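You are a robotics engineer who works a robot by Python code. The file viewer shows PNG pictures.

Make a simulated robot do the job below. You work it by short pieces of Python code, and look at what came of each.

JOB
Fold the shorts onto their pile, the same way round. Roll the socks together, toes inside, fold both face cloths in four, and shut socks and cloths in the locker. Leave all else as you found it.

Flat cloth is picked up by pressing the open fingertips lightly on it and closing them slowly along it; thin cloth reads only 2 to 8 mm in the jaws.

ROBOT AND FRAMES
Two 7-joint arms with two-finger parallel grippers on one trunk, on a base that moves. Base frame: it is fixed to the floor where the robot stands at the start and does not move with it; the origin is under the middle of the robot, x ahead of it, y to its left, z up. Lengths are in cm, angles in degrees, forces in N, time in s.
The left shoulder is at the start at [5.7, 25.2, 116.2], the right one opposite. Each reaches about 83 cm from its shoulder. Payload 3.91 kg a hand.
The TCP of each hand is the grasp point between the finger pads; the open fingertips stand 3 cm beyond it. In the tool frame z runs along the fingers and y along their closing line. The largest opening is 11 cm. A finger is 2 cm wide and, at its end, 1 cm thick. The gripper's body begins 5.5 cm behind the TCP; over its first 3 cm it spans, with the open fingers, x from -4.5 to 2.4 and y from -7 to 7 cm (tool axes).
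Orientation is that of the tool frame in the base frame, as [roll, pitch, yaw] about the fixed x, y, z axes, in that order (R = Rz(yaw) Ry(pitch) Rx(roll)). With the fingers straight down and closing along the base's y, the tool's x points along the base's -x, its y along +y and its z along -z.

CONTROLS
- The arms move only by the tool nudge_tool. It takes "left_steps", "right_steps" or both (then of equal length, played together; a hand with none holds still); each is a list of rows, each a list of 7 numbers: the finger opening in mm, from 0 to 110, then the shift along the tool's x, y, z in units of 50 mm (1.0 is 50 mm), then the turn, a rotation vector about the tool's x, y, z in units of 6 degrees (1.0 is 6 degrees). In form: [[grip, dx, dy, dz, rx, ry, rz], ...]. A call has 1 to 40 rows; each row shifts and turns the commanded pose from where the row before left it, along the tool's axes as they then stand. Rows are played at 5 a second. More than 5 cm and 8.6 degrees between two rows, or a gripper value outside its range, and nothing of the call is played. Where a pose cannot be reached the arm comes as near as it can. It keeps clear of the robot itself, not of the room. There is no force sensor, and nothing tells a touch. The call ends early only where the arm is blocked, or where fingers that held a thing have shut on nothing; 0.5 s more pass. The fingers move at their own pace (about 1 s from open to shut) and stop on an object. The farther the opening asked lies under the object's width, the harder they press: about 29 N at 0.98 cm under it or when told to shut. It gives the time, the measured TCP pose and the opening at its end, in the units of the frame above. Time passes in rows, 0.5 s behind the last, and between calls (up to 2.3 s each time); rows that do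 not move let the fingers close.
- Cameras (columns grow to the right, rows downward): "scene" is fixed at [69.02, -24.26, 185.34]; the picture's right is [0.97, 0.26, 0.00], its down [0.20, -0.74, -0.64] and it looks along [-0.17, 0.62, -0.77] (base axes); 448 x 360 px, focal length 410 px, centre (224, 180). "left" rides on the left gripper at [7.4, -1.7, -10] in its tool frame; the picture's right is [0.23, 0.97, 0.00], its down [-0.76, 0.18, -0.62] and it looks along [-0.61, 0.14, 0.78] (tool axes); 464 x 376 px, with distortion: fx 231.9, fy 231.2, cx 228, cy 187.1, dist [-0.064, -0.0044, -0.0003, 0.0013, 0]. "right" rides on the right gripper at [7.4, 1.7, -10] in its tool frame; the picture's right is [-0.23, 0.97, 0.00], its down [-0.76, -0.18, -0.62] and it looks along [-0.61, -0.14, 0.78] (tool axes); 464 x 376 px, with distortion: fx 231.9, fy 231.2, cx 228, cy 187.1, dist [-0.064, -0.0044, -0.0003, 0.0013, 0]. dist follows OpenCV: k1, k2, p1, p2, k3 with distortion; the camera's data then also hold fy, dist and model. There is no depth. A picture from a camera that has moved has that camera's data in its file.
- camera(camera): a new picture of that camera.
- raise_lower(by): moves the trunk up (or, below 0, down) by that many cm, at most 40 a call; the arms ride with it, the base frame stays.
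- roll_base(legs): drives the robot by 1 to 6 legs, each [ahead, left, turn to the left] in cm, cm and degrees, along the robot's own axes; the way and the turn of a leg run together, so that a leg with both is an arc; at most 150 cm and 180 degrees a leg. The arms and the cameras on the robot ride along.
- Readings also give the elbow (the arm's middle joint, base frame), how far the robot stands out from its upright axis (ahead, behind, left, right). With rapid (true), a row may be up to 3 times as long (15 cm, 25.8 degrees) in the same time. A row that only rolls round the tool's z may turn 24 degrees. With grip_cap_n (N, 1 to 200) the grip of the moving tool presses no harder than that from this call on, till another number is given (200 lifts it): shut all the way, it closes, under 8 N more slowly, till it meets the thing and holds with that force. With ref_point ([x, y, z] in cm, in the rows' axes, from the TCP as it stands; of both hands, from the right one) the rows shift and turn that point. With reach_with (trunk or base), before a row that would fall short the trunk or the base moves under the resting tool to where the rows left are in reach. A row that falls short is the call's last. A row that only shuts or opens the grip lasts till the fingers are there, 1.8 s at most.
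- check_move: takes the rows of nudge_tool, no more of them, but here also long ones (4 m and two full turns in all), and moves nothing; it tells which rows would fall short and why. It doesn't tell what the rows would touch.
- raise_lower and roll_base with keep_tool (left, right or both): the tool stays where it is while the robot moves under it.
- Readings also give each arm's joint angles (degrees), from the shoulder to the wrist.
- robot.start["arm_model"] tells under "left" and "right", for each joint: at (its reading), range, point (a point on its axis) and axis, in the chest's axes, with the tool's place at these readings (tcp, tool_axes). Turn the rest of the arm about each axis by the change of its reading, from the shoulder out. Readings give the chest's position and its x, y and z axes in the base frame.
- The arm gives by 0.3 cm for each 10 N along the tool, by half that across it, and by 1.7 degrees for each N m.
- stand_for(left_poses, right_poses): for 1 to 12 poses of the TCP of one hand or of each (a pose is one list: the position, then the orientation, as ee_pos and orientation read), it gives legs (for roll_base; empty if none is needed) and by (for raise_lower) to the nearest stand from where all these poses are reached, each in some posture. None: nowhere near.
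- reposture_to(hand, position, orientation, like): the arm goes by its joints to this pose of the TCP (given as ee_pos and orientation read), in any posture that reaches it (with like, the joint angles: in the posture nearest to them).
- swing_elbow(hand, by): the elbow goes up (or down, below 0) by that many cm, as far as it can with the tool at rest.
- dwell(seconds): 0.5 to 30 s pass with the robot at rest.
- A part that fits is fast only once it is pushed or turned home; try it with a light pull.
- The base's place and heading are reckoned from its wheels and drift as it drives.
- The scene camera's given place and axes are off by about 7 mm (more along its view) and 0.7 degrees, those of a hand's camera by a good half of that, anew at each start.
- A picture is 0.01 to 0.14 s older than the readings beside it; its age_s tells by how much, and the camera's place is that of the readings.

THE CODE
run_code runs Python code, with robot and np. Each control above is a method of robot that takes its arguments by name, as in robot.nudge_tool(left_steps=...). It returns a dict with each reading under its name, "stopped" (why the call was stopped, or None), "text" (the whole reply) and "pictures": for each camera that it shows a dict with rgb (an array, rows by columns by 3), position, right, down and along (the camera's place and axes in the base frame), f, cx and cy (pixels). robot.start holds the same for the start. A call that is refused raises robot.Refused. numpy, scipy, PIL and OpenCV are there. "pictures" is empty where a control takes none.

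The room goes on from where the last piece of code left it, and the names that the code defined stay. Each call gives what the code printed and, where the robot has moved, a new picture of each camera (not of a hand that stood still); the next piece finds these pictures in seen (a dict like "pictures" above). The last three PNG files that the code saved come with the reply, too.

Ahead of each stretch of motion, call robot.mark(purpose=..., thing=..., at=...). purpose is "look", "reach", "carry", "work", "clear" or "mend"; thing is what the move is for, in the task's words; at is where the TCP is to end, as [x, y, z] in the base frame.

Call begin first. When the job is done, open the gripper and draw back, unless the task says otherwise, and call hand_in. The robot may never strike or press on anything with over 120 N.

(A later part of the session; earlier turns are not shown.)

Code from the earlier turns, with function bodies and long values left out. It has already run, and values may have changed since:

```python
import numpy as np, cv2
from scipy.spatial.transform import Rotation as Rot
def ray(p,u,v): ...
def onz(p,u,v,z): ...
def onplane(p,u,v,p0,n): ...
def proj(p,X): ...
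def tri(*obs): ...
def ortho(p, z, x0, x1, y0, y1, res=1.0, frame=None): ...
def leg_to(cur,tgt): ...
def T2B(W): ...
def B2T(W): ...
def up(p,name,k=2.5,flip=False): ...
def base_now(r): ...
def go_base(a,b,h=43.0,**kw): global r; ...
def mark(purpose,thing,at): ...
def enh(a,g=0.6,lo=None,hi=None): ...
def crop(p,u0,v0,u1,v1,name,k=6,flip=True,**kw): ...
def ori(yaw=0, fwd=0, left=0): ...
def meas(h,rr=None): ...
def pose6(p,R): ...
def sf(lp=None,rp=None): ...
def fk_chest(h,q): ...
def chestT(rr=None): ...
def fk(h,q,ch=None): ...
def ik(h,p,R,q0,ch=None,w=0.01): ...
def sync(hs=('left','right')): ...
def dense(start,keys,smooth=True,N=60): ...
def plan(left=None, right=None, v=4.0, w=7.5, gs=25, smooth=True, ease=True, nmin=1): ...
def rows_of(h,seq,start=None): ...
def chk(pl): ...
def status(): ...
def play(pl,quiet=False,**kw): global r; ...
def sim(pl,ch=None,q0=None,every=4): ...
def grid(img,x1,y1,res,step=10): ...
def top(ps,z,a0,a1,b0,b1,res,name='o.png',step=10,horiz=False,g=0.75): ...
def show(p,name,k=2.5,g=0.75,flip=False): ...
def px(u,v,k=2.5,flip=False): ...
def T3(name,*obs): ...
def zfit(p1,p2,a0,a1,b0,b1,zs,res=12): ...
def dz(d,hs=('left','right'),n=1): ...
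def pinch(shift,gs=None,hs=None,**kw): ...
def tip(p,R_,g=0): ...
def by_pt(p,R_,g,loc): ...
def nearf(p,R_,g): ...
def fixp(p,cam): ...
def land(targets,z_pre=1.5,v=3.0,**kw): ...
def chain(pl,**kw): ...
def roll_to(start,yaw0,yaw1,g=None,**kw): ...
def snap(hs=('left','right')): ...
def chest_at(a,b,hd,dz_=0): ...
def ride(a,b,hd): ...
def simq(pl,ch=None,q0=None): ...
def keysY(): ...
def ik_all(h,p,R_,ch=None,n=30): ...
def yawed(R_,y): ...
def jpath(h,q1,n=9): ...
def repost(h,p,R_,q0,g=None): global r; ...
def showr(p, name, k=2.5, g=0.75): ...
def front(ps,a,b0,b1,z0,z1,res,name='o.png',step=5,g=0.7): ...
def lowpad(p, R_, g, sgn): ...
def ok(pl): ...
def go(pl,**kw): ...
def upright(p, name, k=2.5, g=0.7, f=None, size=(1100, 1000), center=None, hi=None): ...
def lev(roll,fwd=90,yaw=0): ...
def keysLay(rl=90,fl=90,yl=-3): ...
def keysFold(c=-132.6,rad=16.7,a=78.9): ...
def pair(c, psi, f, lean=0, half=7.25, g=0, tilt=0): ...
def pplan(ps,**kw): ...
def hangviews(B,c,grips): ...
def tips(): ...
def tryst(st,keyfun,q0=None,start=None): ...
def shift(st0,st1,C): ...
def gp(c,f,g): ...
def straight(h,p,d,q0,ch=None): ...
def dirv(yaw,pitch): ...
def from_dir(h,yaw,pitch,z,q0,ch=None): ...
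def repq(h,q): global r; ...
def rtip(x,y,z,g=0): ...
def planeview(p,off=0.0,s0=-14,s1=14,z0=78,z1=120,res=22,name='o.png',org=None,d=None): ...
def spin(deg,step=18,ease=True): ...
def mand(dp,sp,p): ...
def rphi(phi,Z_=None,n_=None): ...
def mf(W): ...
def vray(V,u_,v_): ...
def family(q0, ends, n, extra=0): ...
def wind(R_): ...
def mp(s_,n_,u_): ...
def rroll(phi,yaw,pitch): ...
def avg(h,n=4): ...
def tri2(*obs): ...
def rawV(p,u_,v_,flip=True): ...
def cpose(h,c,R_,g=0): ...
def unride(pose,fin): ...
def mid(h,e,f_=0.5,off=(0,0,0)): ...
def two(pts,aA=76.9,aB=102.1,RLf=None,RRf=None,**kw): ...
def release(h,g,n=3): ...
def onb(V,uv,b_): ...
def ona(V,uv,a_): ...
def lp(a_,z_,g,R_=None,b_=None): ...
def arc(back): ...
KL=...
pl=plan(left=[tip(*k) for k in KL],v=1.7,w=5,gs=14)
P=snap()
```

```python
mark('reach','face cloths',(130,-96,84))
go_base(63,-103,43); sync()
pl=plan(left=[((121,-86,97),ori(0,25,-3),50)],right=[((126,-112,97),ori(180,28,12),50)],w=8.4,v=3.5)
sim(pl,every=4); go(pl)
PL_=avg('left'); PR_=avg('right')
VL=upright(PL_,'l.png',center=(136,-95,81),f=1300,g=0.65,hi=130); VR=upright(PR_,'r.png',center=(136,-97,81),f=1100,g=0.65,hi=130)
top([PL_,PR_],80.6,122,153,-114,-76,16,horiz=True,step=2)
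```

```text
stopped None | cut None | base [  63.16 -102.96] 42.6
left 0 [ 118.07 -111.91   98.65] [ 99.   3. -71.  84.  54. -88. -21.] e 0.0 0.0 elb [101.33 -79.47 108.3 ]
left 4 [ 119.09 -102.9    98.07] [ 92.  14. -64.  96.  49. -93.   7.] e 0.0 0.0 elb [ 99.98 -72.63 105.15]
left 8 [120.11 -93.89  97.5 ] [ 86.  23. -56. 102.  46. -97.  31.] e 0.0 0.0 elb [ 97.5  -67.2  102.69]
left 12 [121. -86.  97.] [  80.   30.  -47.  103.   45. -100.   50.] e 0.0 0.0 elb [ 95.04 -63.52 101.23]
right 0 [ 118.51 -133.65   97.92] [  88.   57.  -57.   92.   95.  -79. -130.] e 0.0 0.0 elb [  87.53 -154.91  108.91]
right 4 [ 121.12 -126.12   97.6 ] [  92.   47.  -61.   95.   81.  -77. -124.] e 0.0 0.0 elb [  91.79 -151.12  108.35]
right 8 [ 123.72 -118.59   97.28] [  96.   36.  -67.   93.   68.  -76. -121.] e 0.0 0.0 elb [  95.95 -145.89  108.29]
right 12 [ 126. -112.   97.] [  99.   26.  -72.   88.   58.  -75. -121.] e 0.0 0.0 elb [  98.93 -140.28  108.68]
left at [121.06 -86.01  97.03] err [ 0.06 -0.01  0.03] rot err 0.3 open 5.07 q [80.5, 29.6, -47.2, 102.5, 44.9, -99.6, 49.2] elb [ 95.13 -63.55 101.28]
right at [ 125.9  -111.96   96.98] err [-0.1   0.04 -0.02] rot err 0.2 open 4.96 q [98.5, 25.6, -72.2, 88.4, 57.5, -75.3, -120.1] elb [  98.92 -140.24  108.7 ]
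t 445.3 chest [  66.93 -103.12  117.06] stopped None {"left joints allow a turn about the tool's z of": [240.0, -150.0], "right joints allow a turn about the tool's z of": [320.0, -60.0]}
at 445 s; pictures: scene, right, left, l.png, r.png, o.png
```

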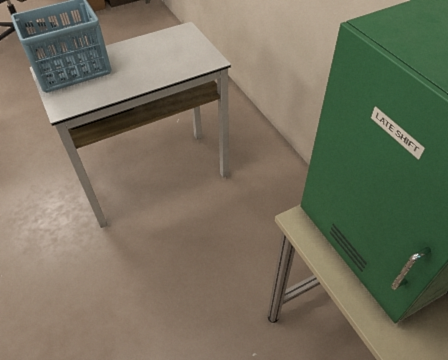

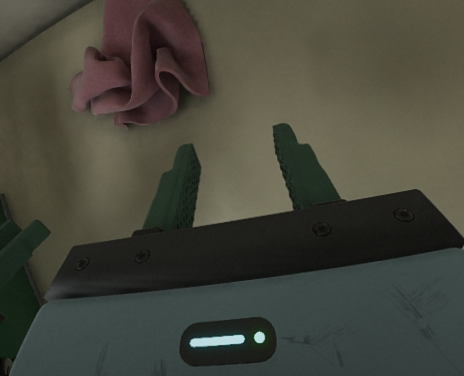

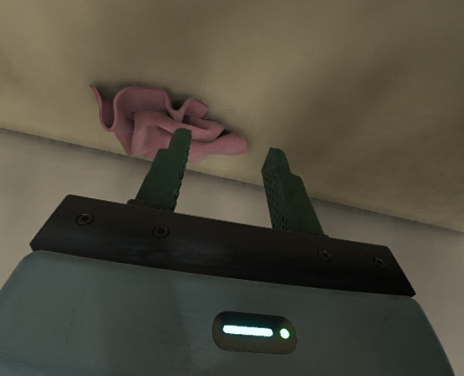

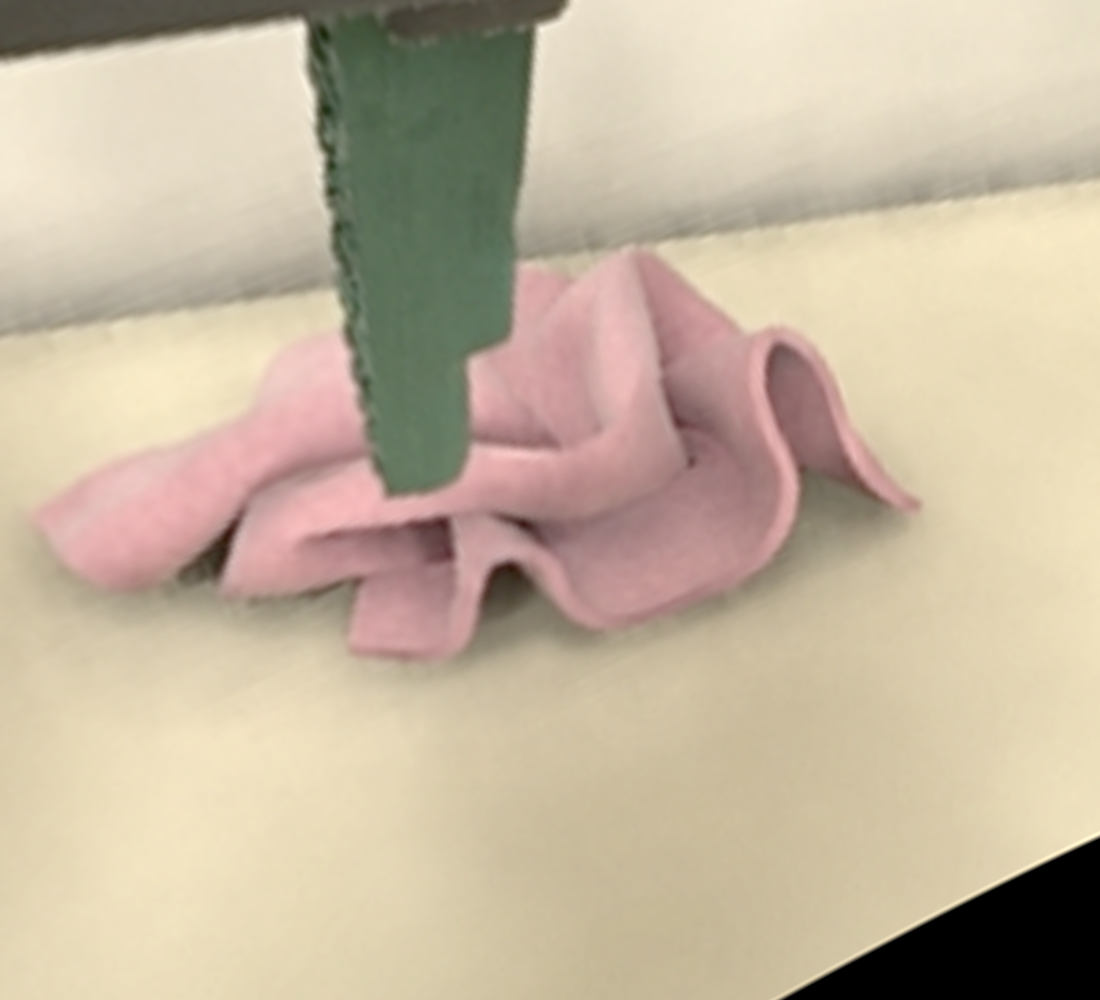

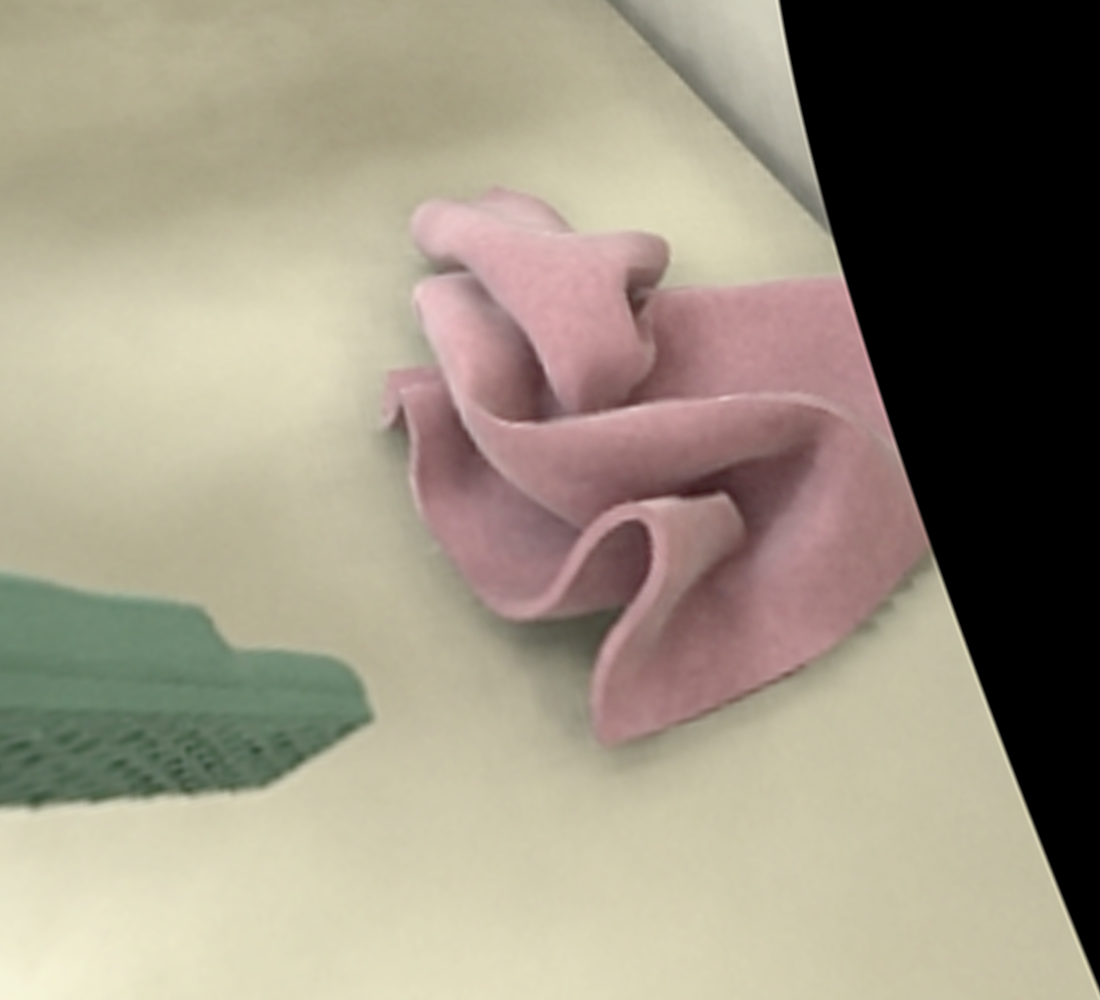

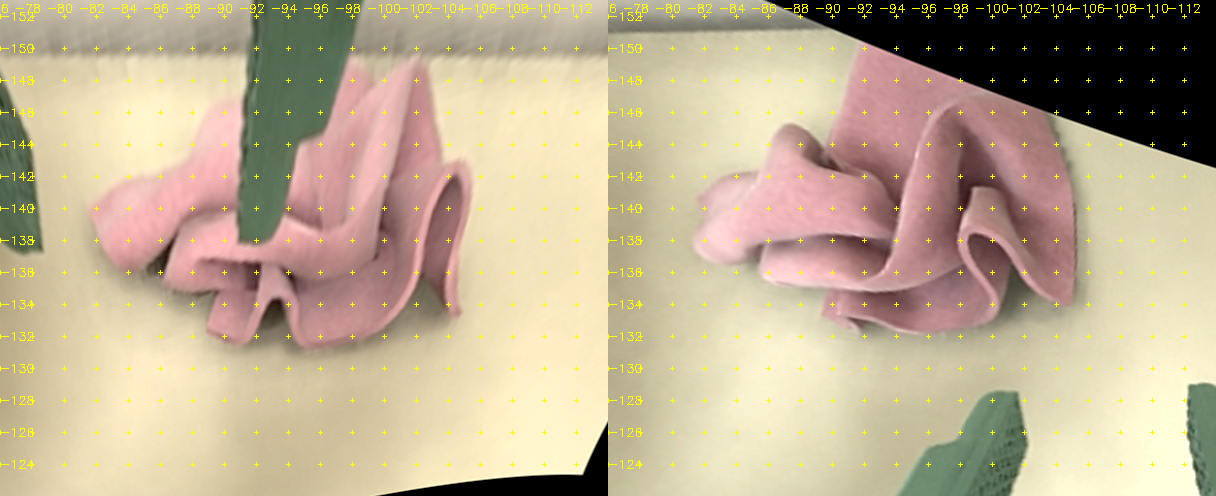

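```python
for nm,a_,b_ in [('cornerR',(918,507),(603,738)),('R+2',(880,480),(597,680)),('R+4',(848,430),(625,620)),('R+6',(828,375),(652,570)),('archtop',(785,335),(635,510)),('inner',(758,390),(590,545)),('foot',(790,500),(545,612)),('cornerL',(350,650),(388,372)),('L foot',(452,655),(385,428)),('L arch',(505,555),(403,392))]:
    print(nm,*tri2((VL,a_),(VR,b_)))
def onzV(V,uv,z_):
    o_,d_=vray(V,*uv); o_=B2T(o_); d_=B2T(d_); return (o_+d_*(z_-o_[2])/d_[2]).round(1)
print([onzV(VR,q_,80.3) for q_ in[(603,738),(700,712),(800,670),(880,605)]])
print([onzV(VL,q_,80.3) for q_ in[(350,650),(362,580),(450,655),(450,565),(600,625)]])
```

```text
cornerR [ 133.91 -104.79   80.33] [0.27, 0.27]
R+2 [ 134.25 -103.6    81.33] [0.31, 0.31]
R+4 [ 135.34 -102.91   82.52] [0.44, 0.44]
R+6 [ 136.24 -102.54   83.85] [0.48, 0.48]
archtop [ 136.36 -101.28   85.15] [0.34, 0.34]
inner [ 135.58 -100.62   83.71] [0.05, 0.05]
foot [ 133.97 -100.93   81.34] [0.16, 0.16]
cornerL [133.3  -88.89  79.89] [0.17, 0.17]
L foot [132.35 -91.29  79.91] [0.14, 0.14]
L arch [132.74 -92.68  82.72] [0.33, 0.33]
[array([ 134.2, -104.6,   80.3]), array([ 137. , -105. ,   80.3]), array([ 140.3, -105.1,   80.3]), array([ 143.6, -104.2,   80.3])]
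[array([132.7, -88.9,  80.3]), array([135.1, -89.7,  80.3]), array([131.8, -91.2,  80.3]), array([135. , -92. ,  80.3]), array([131.8, -95. ,  80.3])]
at 445 s; pictures: none, as the robot has not moved
```

```python
RA=lev(180,46,10); dA=RA.apply([0,0,1]); print(dA,RA.apply([0,1,0]))
tA=np.array([137.0,-104.0,80.95])
pl=plan(right=[tip(tA-dA*4.5,RA,40)],left=[((113,-88,101),ori(0,40,-15),50)],v=3)
print(simq({'right':plan(right=[tip(tA,RA,40)])['right']})); chk(plan(right=[tip(tA-dA*4.5,RA,40),tip(tA,RA,40)]))
go(pl)
PR_=avg('right'); PL_=avg('left',2); show(PR_,'r.png',g=0.65); VL=upright(PL_,'l.png',center=(135,-102,82),f=1800,g=0.65,hi=130)
```

```text
[ 0.71  0.12 -0.69] [ 0.17 -0.98 -0.  ]
{'right': (array([0., 0.]), 4, array([  91.,    3.,  -84.,   51.,   31.,  -46., -123.]), array([ 72.,  26.,  63.,  49., 109.,  42.,  49.]))}
6 rows: every row is in reach
left at [113.04 -87.91 101.04] err [0.04 0.09 0.04] rot err 0.1 open 5.07 q [70.5, 37.6, -41.4, 130.0, 40.2, -93.3, 61.8] elb [ 90.45 -59.32  98.81]
right at [ 131.62 -104.84   86.08] err [-0.07  0.1  -0.08] rot err 0.4 open 4.06 q [91.6, 9.8, -83.5, 67.7, 28.7, -56.4, -118.1] elb [  99.56 -131.23  103.71]
t 447.0 chest [  66.95 -103.12  117.04] stopped None {"left joints allow a turn about the tool's z of": [290.0, -160.0], "right joints allow a turn about the tool's z of": [210.0, -100.0]}
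at 447 s; pictures: scene, right, left, r.png, l.png
```

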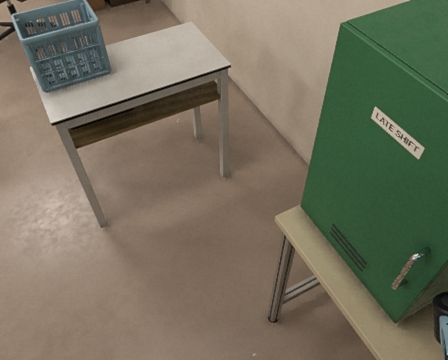

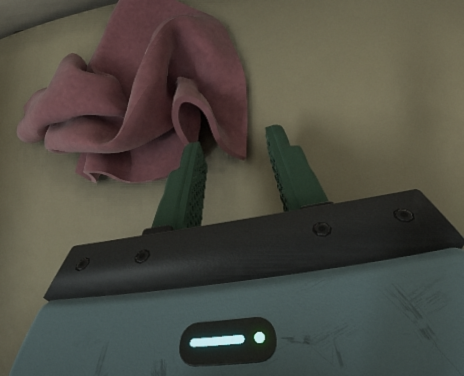

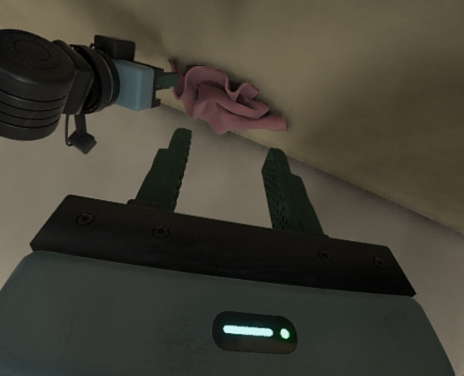

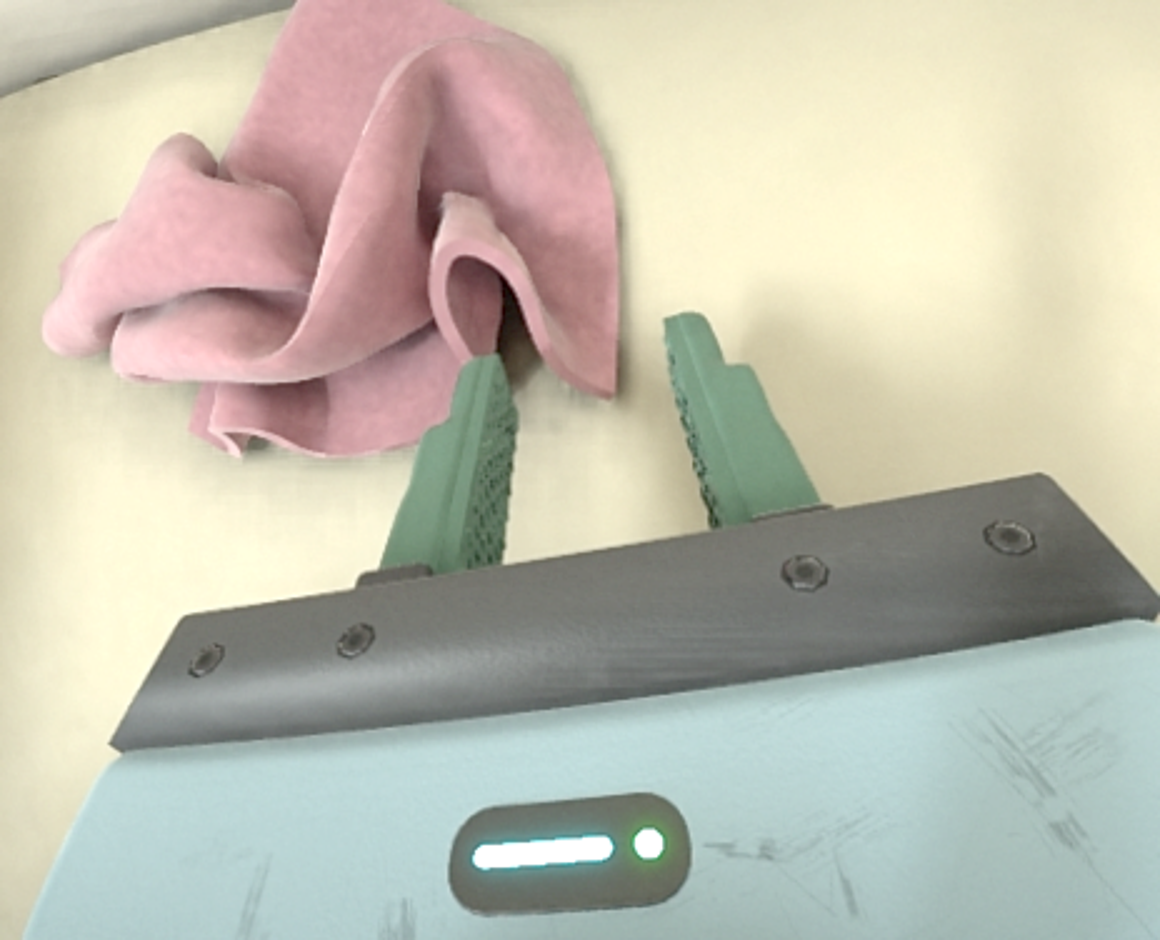

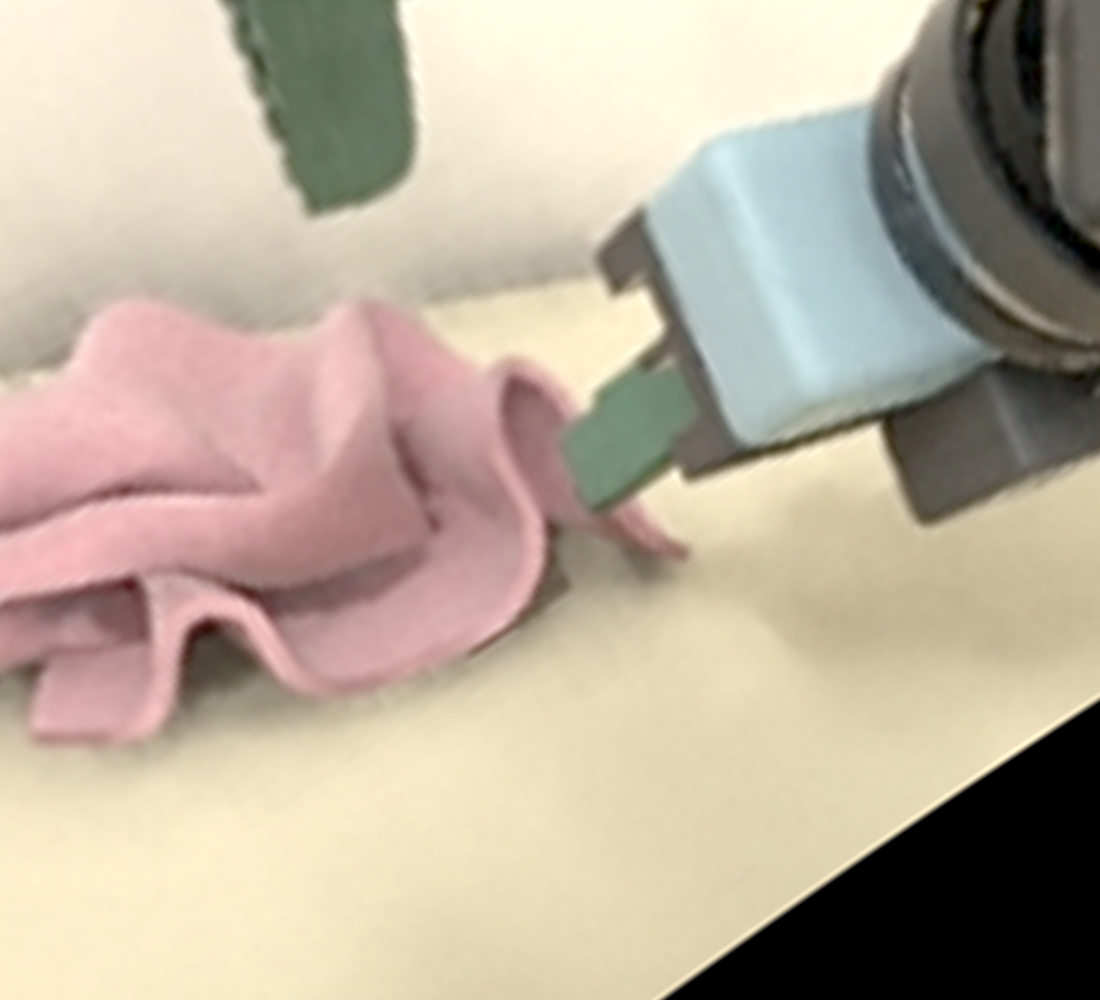

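```python
import inspect
print(status())
print(tA, RA)
```

```text
left at [113.04 -87.91 101.04] err [0.04 0.09 0.04] rot err 0.1 open 5.07 q [70.5, 37.6, -41.4, 130.0, 40.2, -93.3, 61.8] elb [ 90.45 -59.32  98.81]
right at [ 131.62 -104.84   86.08] err [-0.07  0.1  -0.08] rot err 0.4 open 4.06 q [91.6, 9.8, -83.5, 67.7, 28.7, -56.4, -118.1] elb [  99.56 -131.23  103.71]
t 447.0 chest [  66.95 -103.12  117.04] stopped None {"left joints allow a turn about the tool's z of": [290.0, -160.0], "right joints allow a turn about the tool's z of": [210.0, -100.0]}
None
[ 137.   -104.     80.95] Rotation.from_matrix(array([[ 0.68,  0.17,  0.71],
                            [ 0.12, -0.98,  0.12],
                            [ 0.72, -0.  , -0.69]]))
at 447 s; pictures: none, as the robot has not moved
```

```python
pr=avg('right',4); pl_=avg('left',4)
show(pr,'r.png',flip=False); show(pl_,'l.png',flip=True)
```

```text
at 447 s; pictures: r.png, l.png
```

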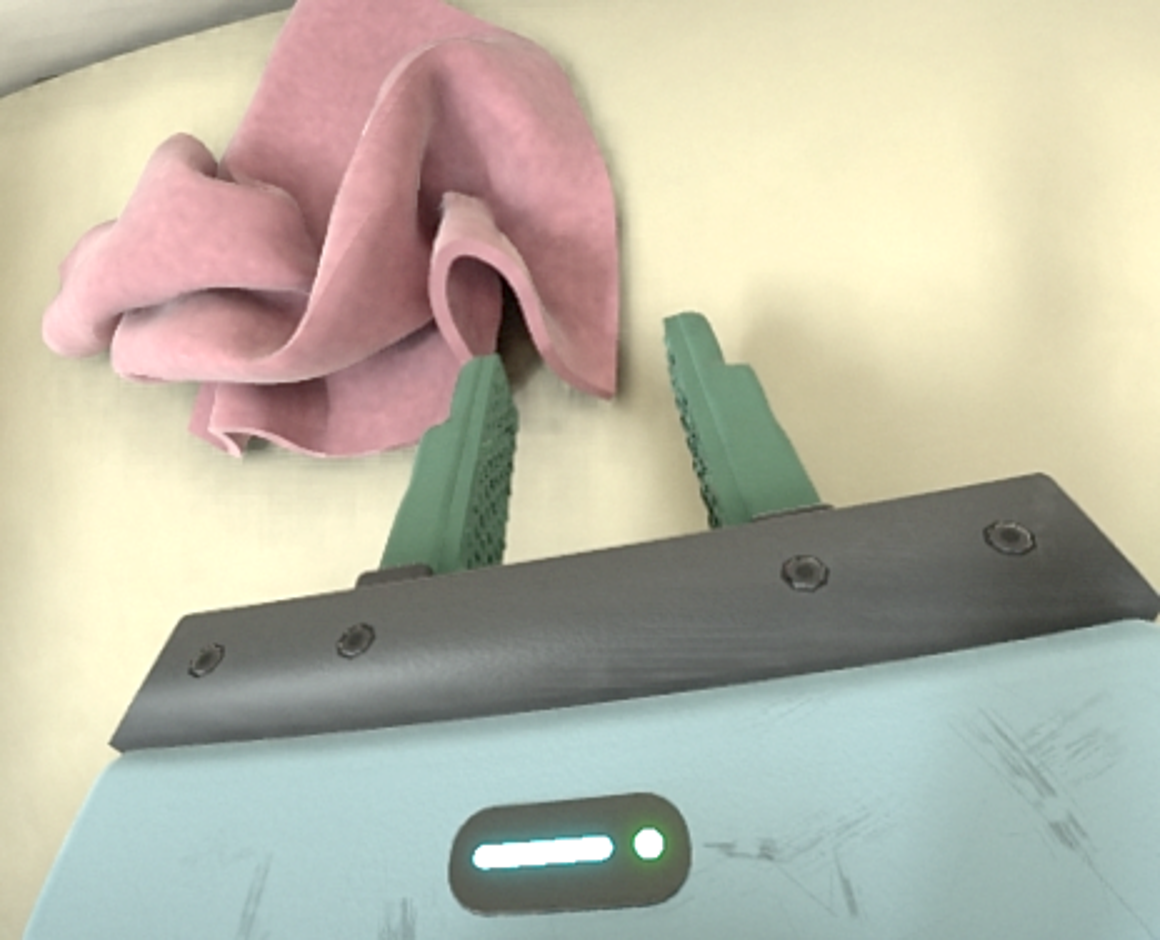

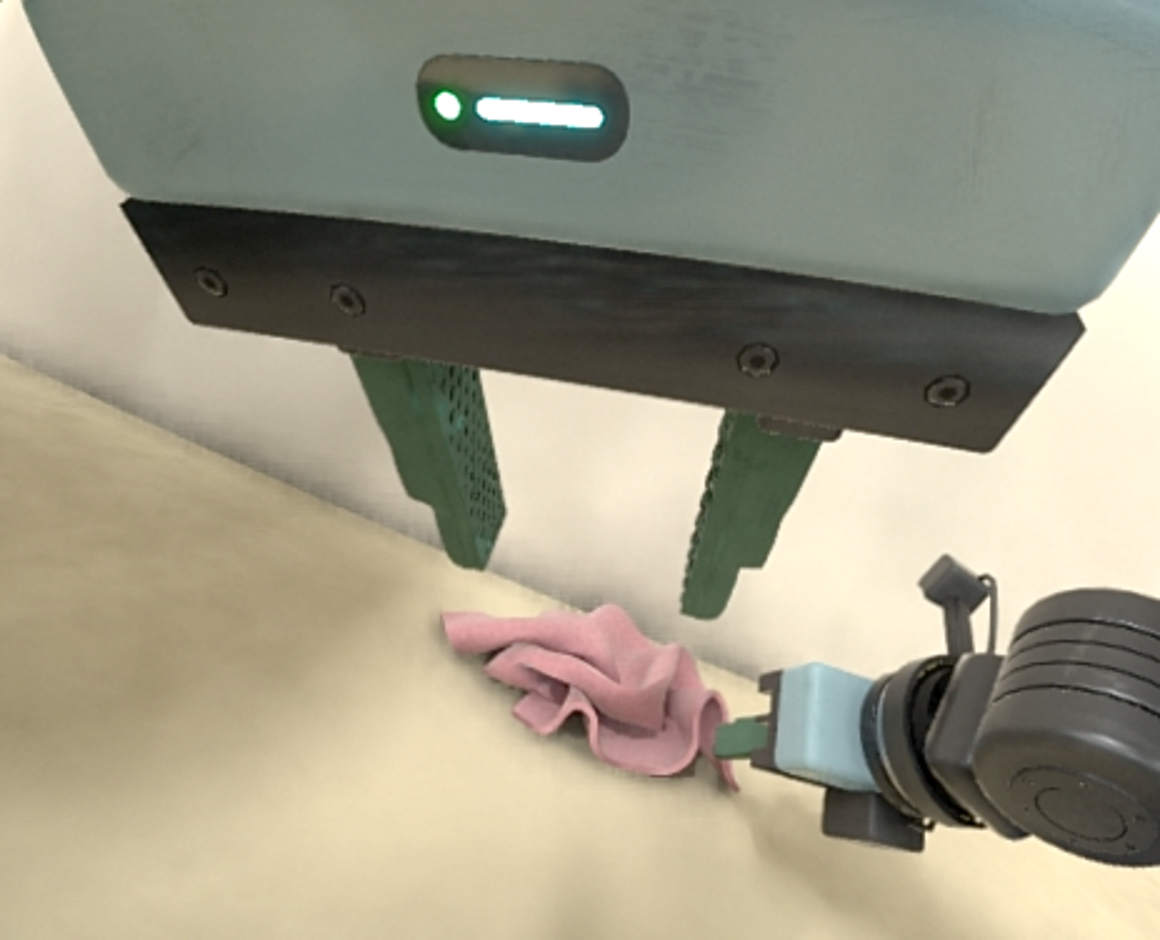

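```python
e=tip(tA,RA,40)
mark('reach','pink face cloth (corner)',e[0])
pl=plan(right=[e],v=1.6)
go(pl)
pr=avg('right',3); pl_=avg('left',3)
show(pr,'r.png',flip=False); V=upright(pl_,'l.png',center=(136,-102,83),f=1800)
```

```text
left at [112.99 -87.97 101.07] err [-0.01  0.03  0.07] rot err 0.2 open 5.07 q [70.6, 37.5, -41.5, 130.1, 40.2, -93.5, 61.8] elb [ 90.52 -59.37  98.8 ]
right at [ 134.77 -104.28   83.06] err [-0.11  0.1   0.03] rot err 0.2 open 4.06 q [90.6, 2.9, -83.5, 50.9, 30.6, -46.8, -123.1] elb [  99.31 -127.21  103.11]
t 448.1 chest [  66.94 -103.11  117.04] stopped None {"right joints allow a turn about the tool's z of": [230.0, -80.0]}
at 448 s; pictures: scene, right, r.png, l.png
```

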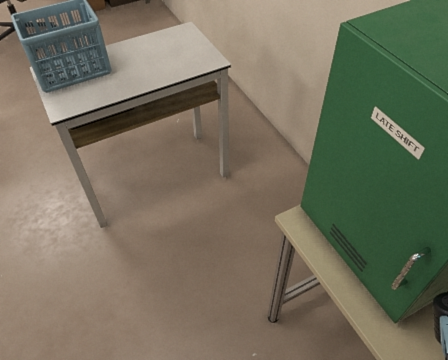

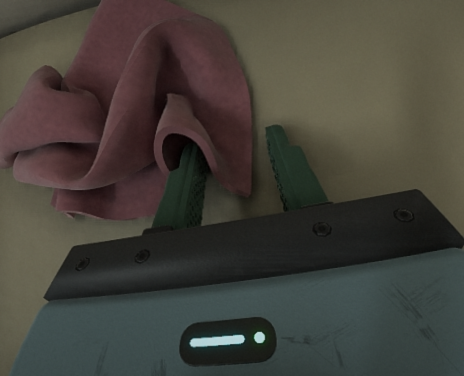

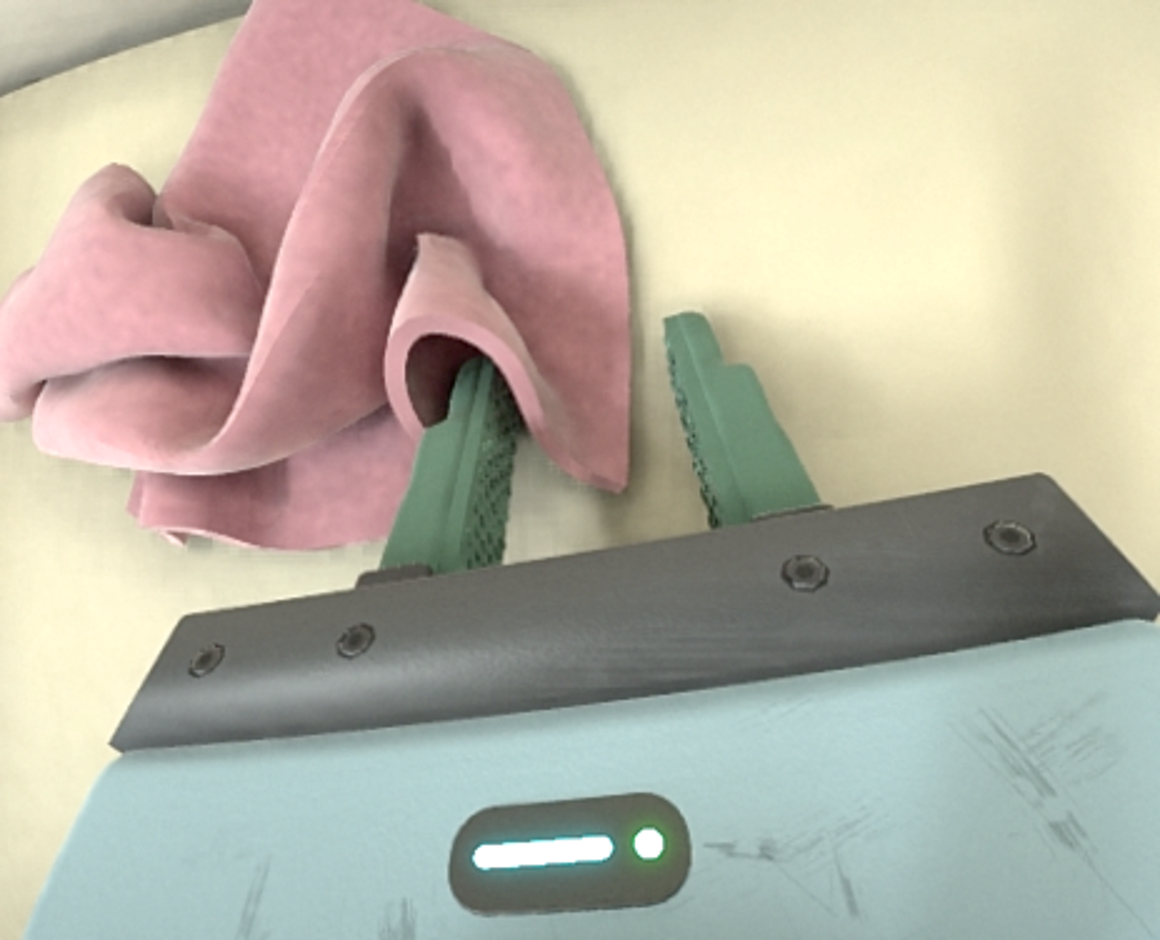

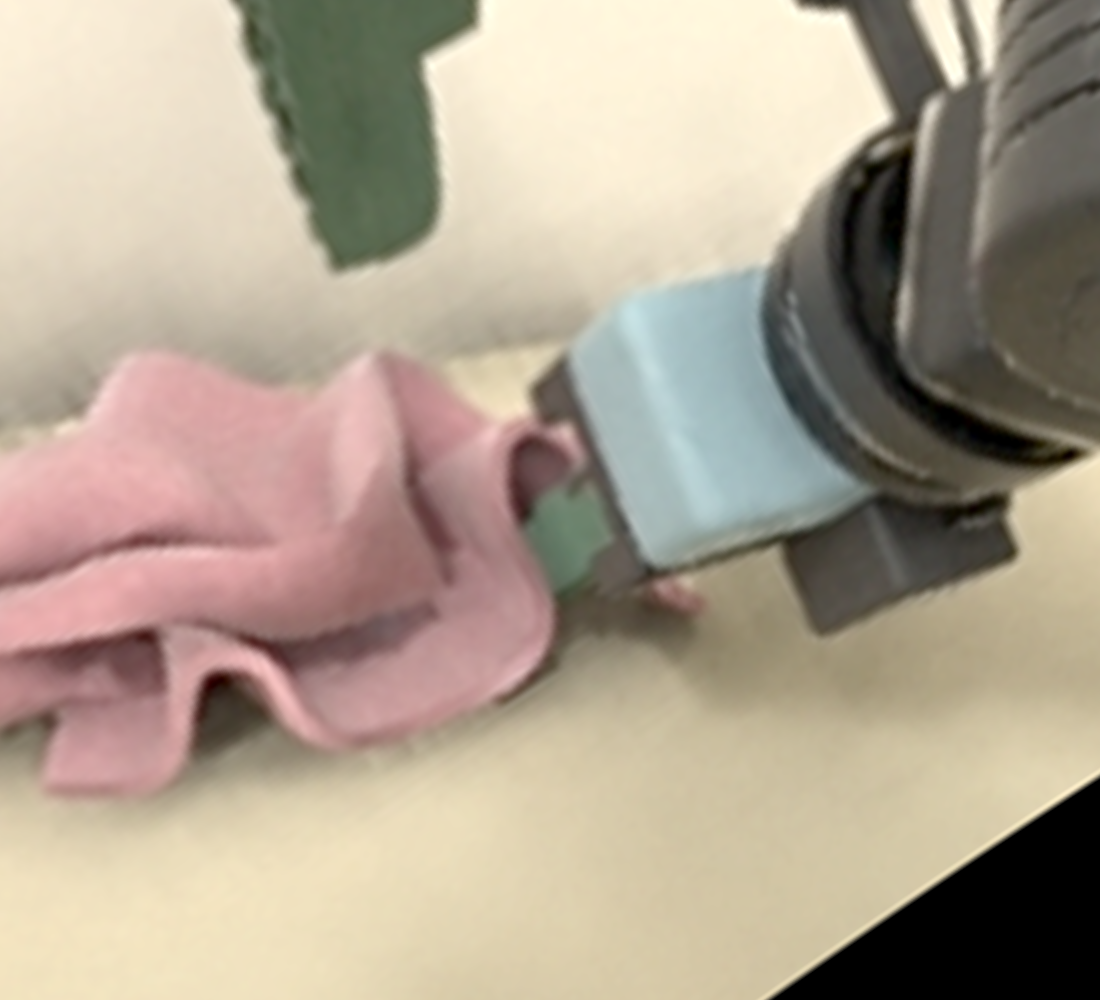

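```python
pinch({'right':(0,0.25,0.05)},gs=[34,28,22,16,11,6,0])
pr=avg('right',3); pl_=avg('left',3)
show(pr,'r.png',flip=False); V=upright(pl_,'l.png',center=(136,-102,83),f=1800)
```

```text
left at [112.98 -87.96 101.06] err [-0.02  0.04  0.06] rot err 0.2 open 5.07 q [70.5, 37.5, -41.5, 130.1, 40.2, -93.5, 61.8] elb [ 90.52 -59.37  98.8 ]
right at [ 134.9  -104.04   83.03] err [ 0.03  0.08 -0.05] rot err 0.2 open 0.36 q [90.6, 2.3, -83.4, 49.9, 30.6, -46.5, -123.3] elb [  99.39 -126.86  103.1 ]
t 450.6 chest [  66.94 -103.11  117.04] stopped None {"right joints allow a turn about the tool's z of": [230.0, -80.0]}
at 451 s; pictures: scene, right, r.png, l.png
```

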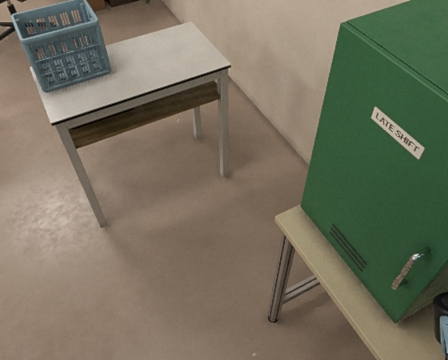

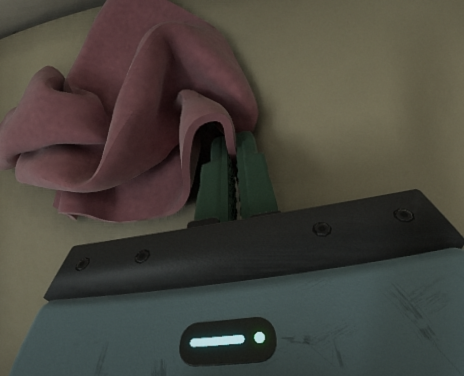

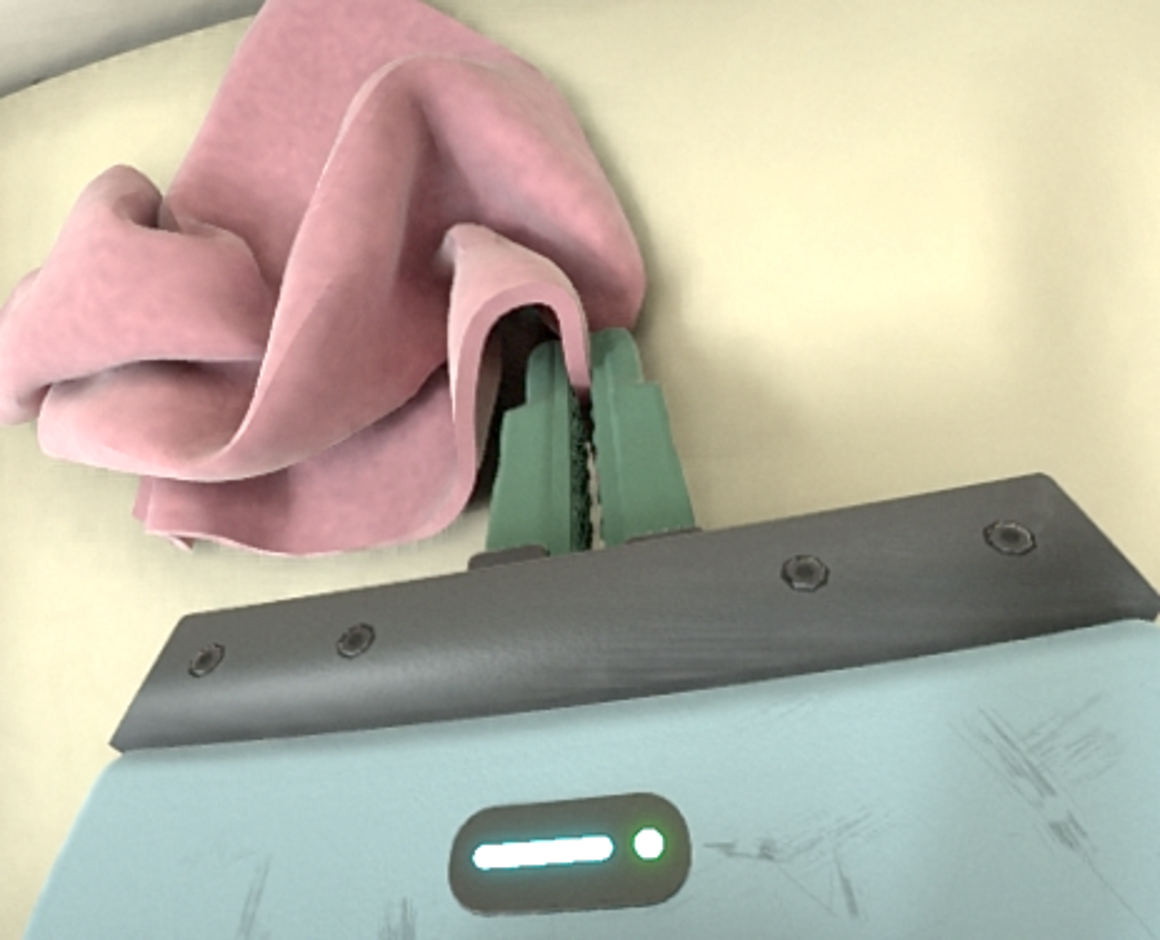

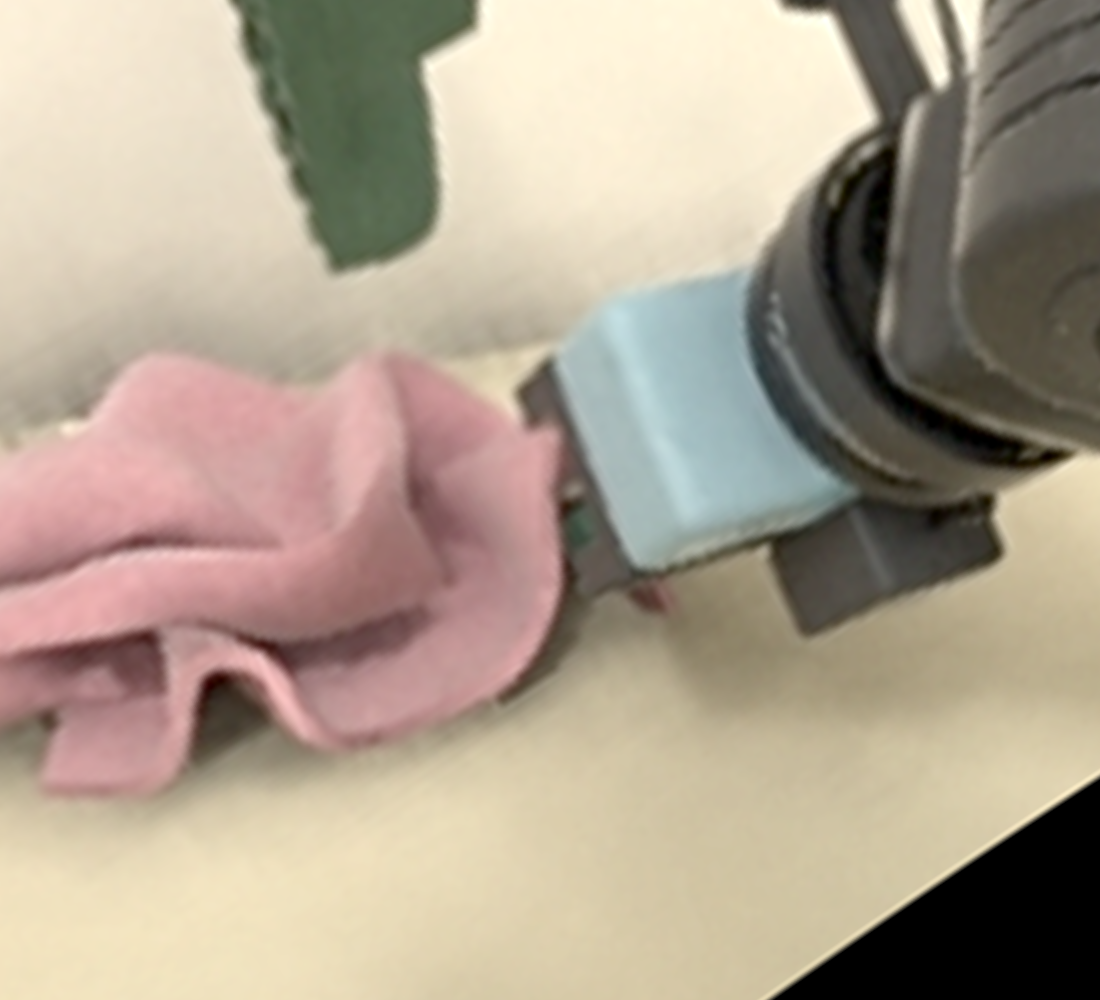

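```python
def rl(R_,d): return R_*Rot.from_euler('z',d,degrees=True)
Rend=lev(0,62,-8)
for d in (180,-180): print(d,np.degrees((rl(RA,d).inv()*Rend).magnitude()))
keys=[((133.5,-105,93),rl(RA,25),0),((128,-109.5,110),rl(lev(180,54,2),105),0),((120.3,-115.3,127),Rend,0)]
pl=plan(right=keys,v=3.5,w=8)
print(len(pl['right'])); chk(pl); sim(pl,every=3)
```

```text
180 24.0393070653678
-180 24.039307065367794
25
25 rows: every row is in reach
right 0 [ 134.73 -104.19   84.7 ] [  91.    4.  -82.   54.   31.  -49. -120.] e 0.0 0.0 elb [  99.55 -127.77  103.55]
right 3 [ 133.38 -105.08   93.61] [  93.    9.  -72.   69.   31.  -63. -100.] e 0.0 0.0 elb [ 100.05 -131.13  105.2 ]
right 6 [ 132.14 -106.05   98.47] [ 91.  11. -64.  78.  26. -71. -79.] e 0.0 0.0 elb [  99.66 -132.45  104.53]
right 9 [ 130.55 -107.39  103.23] [ 89.  12. -56.  86.  21. -80. -58.] e 0.0 0.0 elb [  99.31 -132.83  103.76]
right 12 [ 128.8  -108.86  107.91] [ 88.  10. -48.  92.  16. -89. -39.] e 0.0 0.0 elb [  99.21 -132.07  103.27]
right 15 [ 126.89 -110.36  112.83] [ 87.   7. -40.  98.  11. -98. -22.] e 0.0 0.0 elb [  99.26 -130.63  103.07]
right 18 [ 124.73 -112.02  117.91] [  87.    3.  -33.  103.    4. -105.   -6.] e 0.0 0.0 elb [  99.49 -128.57  103.41]
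right 21 [ 122.38 -113.77  122.91] [  90.   -2.  -27.  106.   -4. -112.   10.] e 0.0 0.0 elb [  99.98 -125.91  104.9 ]
right 24 [ 120.3 -115.3  127. ] [  89.  -21.  -11.  107.  -29. -113.    5.] e 0.0 0.0 elb [  97.99 -116.27  105.76]
at 451 s; pictures: scene
```

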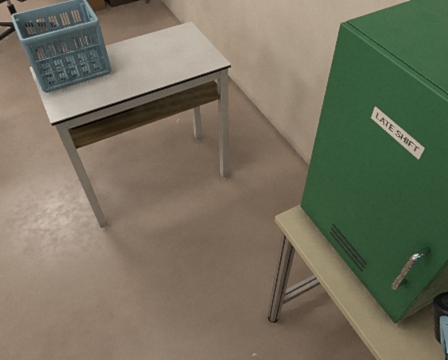

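```python
Rend=lev(0,80,-4)
keys=[((133.5,-105,93),rl(lev(180,50,9),25),0),((128.5,-109.5,109),rl(lev(180,66,2),105),0),((121.5,-115.3,125),Rend,0)]
pl=plan(right=keys,v=3.5,w=8.3)
print(len(pl['right'])); sim(pl,every=6)
mark('carry','pink face cloth',keys[-1][0])
go(pl)
r=robot.dwell(seconds=1.5)
pr=avg('right',3); pl_=avg('left',3)
show(pr,'r.png',flip=True); V=upright(pl_,'l.png',center=(124,-113,103),f=800)
```

```text
24
right 0 [ 134.73 -104.18   84.69] [  91.    4.  -82.   54.   30.  -49. -119.] e 0.0 0.0 elb [  99.5  -127.87  103.43]
right 6 [ 132.21 -106.08   98.28] [ 88.  13. -63.  82.  18. -67. -75.] e 0.0 0.0 elb [  98.81 -133.13  102.7 ]
right 12 [ 129.06 -109.    107.48] [ 80.  10. -46.  97.   3. -81. -38.] e 0.0 0.0 elb [  97.29 -132.1    99.47]
right 18 [ 125.05 -112.41  117.53] [ 76.   1. -30. 110.  -9. -89.  -7.] e 0.0 0.0 elb [  96.41 -127.68   97.65]
right 23 [ 121.5 -115.3  125. ] [ 78.  -9. -20. 116. -21. -94.  14.] e 0.0 0.0 elb [  96.63 -121.97   99.13]
left at [113.   -87.96 101.04] err [0.   0.04 0.04] rot err 0.2 open 5.07 q [70.4, 37.5, -41.5, 130.0, 40.1, -93.4, 61.8] elb [ 90.44 -59.32  98.79]
right at [ 121.54 -115.18  125.  ] err [0.04 0.12 0.  ] rot err 0.2 open 0.31 q [78.2, -8.5, -21.1, 115.9, -20.1, -94.6, 15.1] elb [  96.73 -122.49   99.3 ]
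t 456.0 chest [  66.93 -103.12  117.08] stopped None {"right joints allow a turn about the tool's z of": [30.0, -290.0]}
at 458 s; pictures: scene, right, r.png, l.png
```

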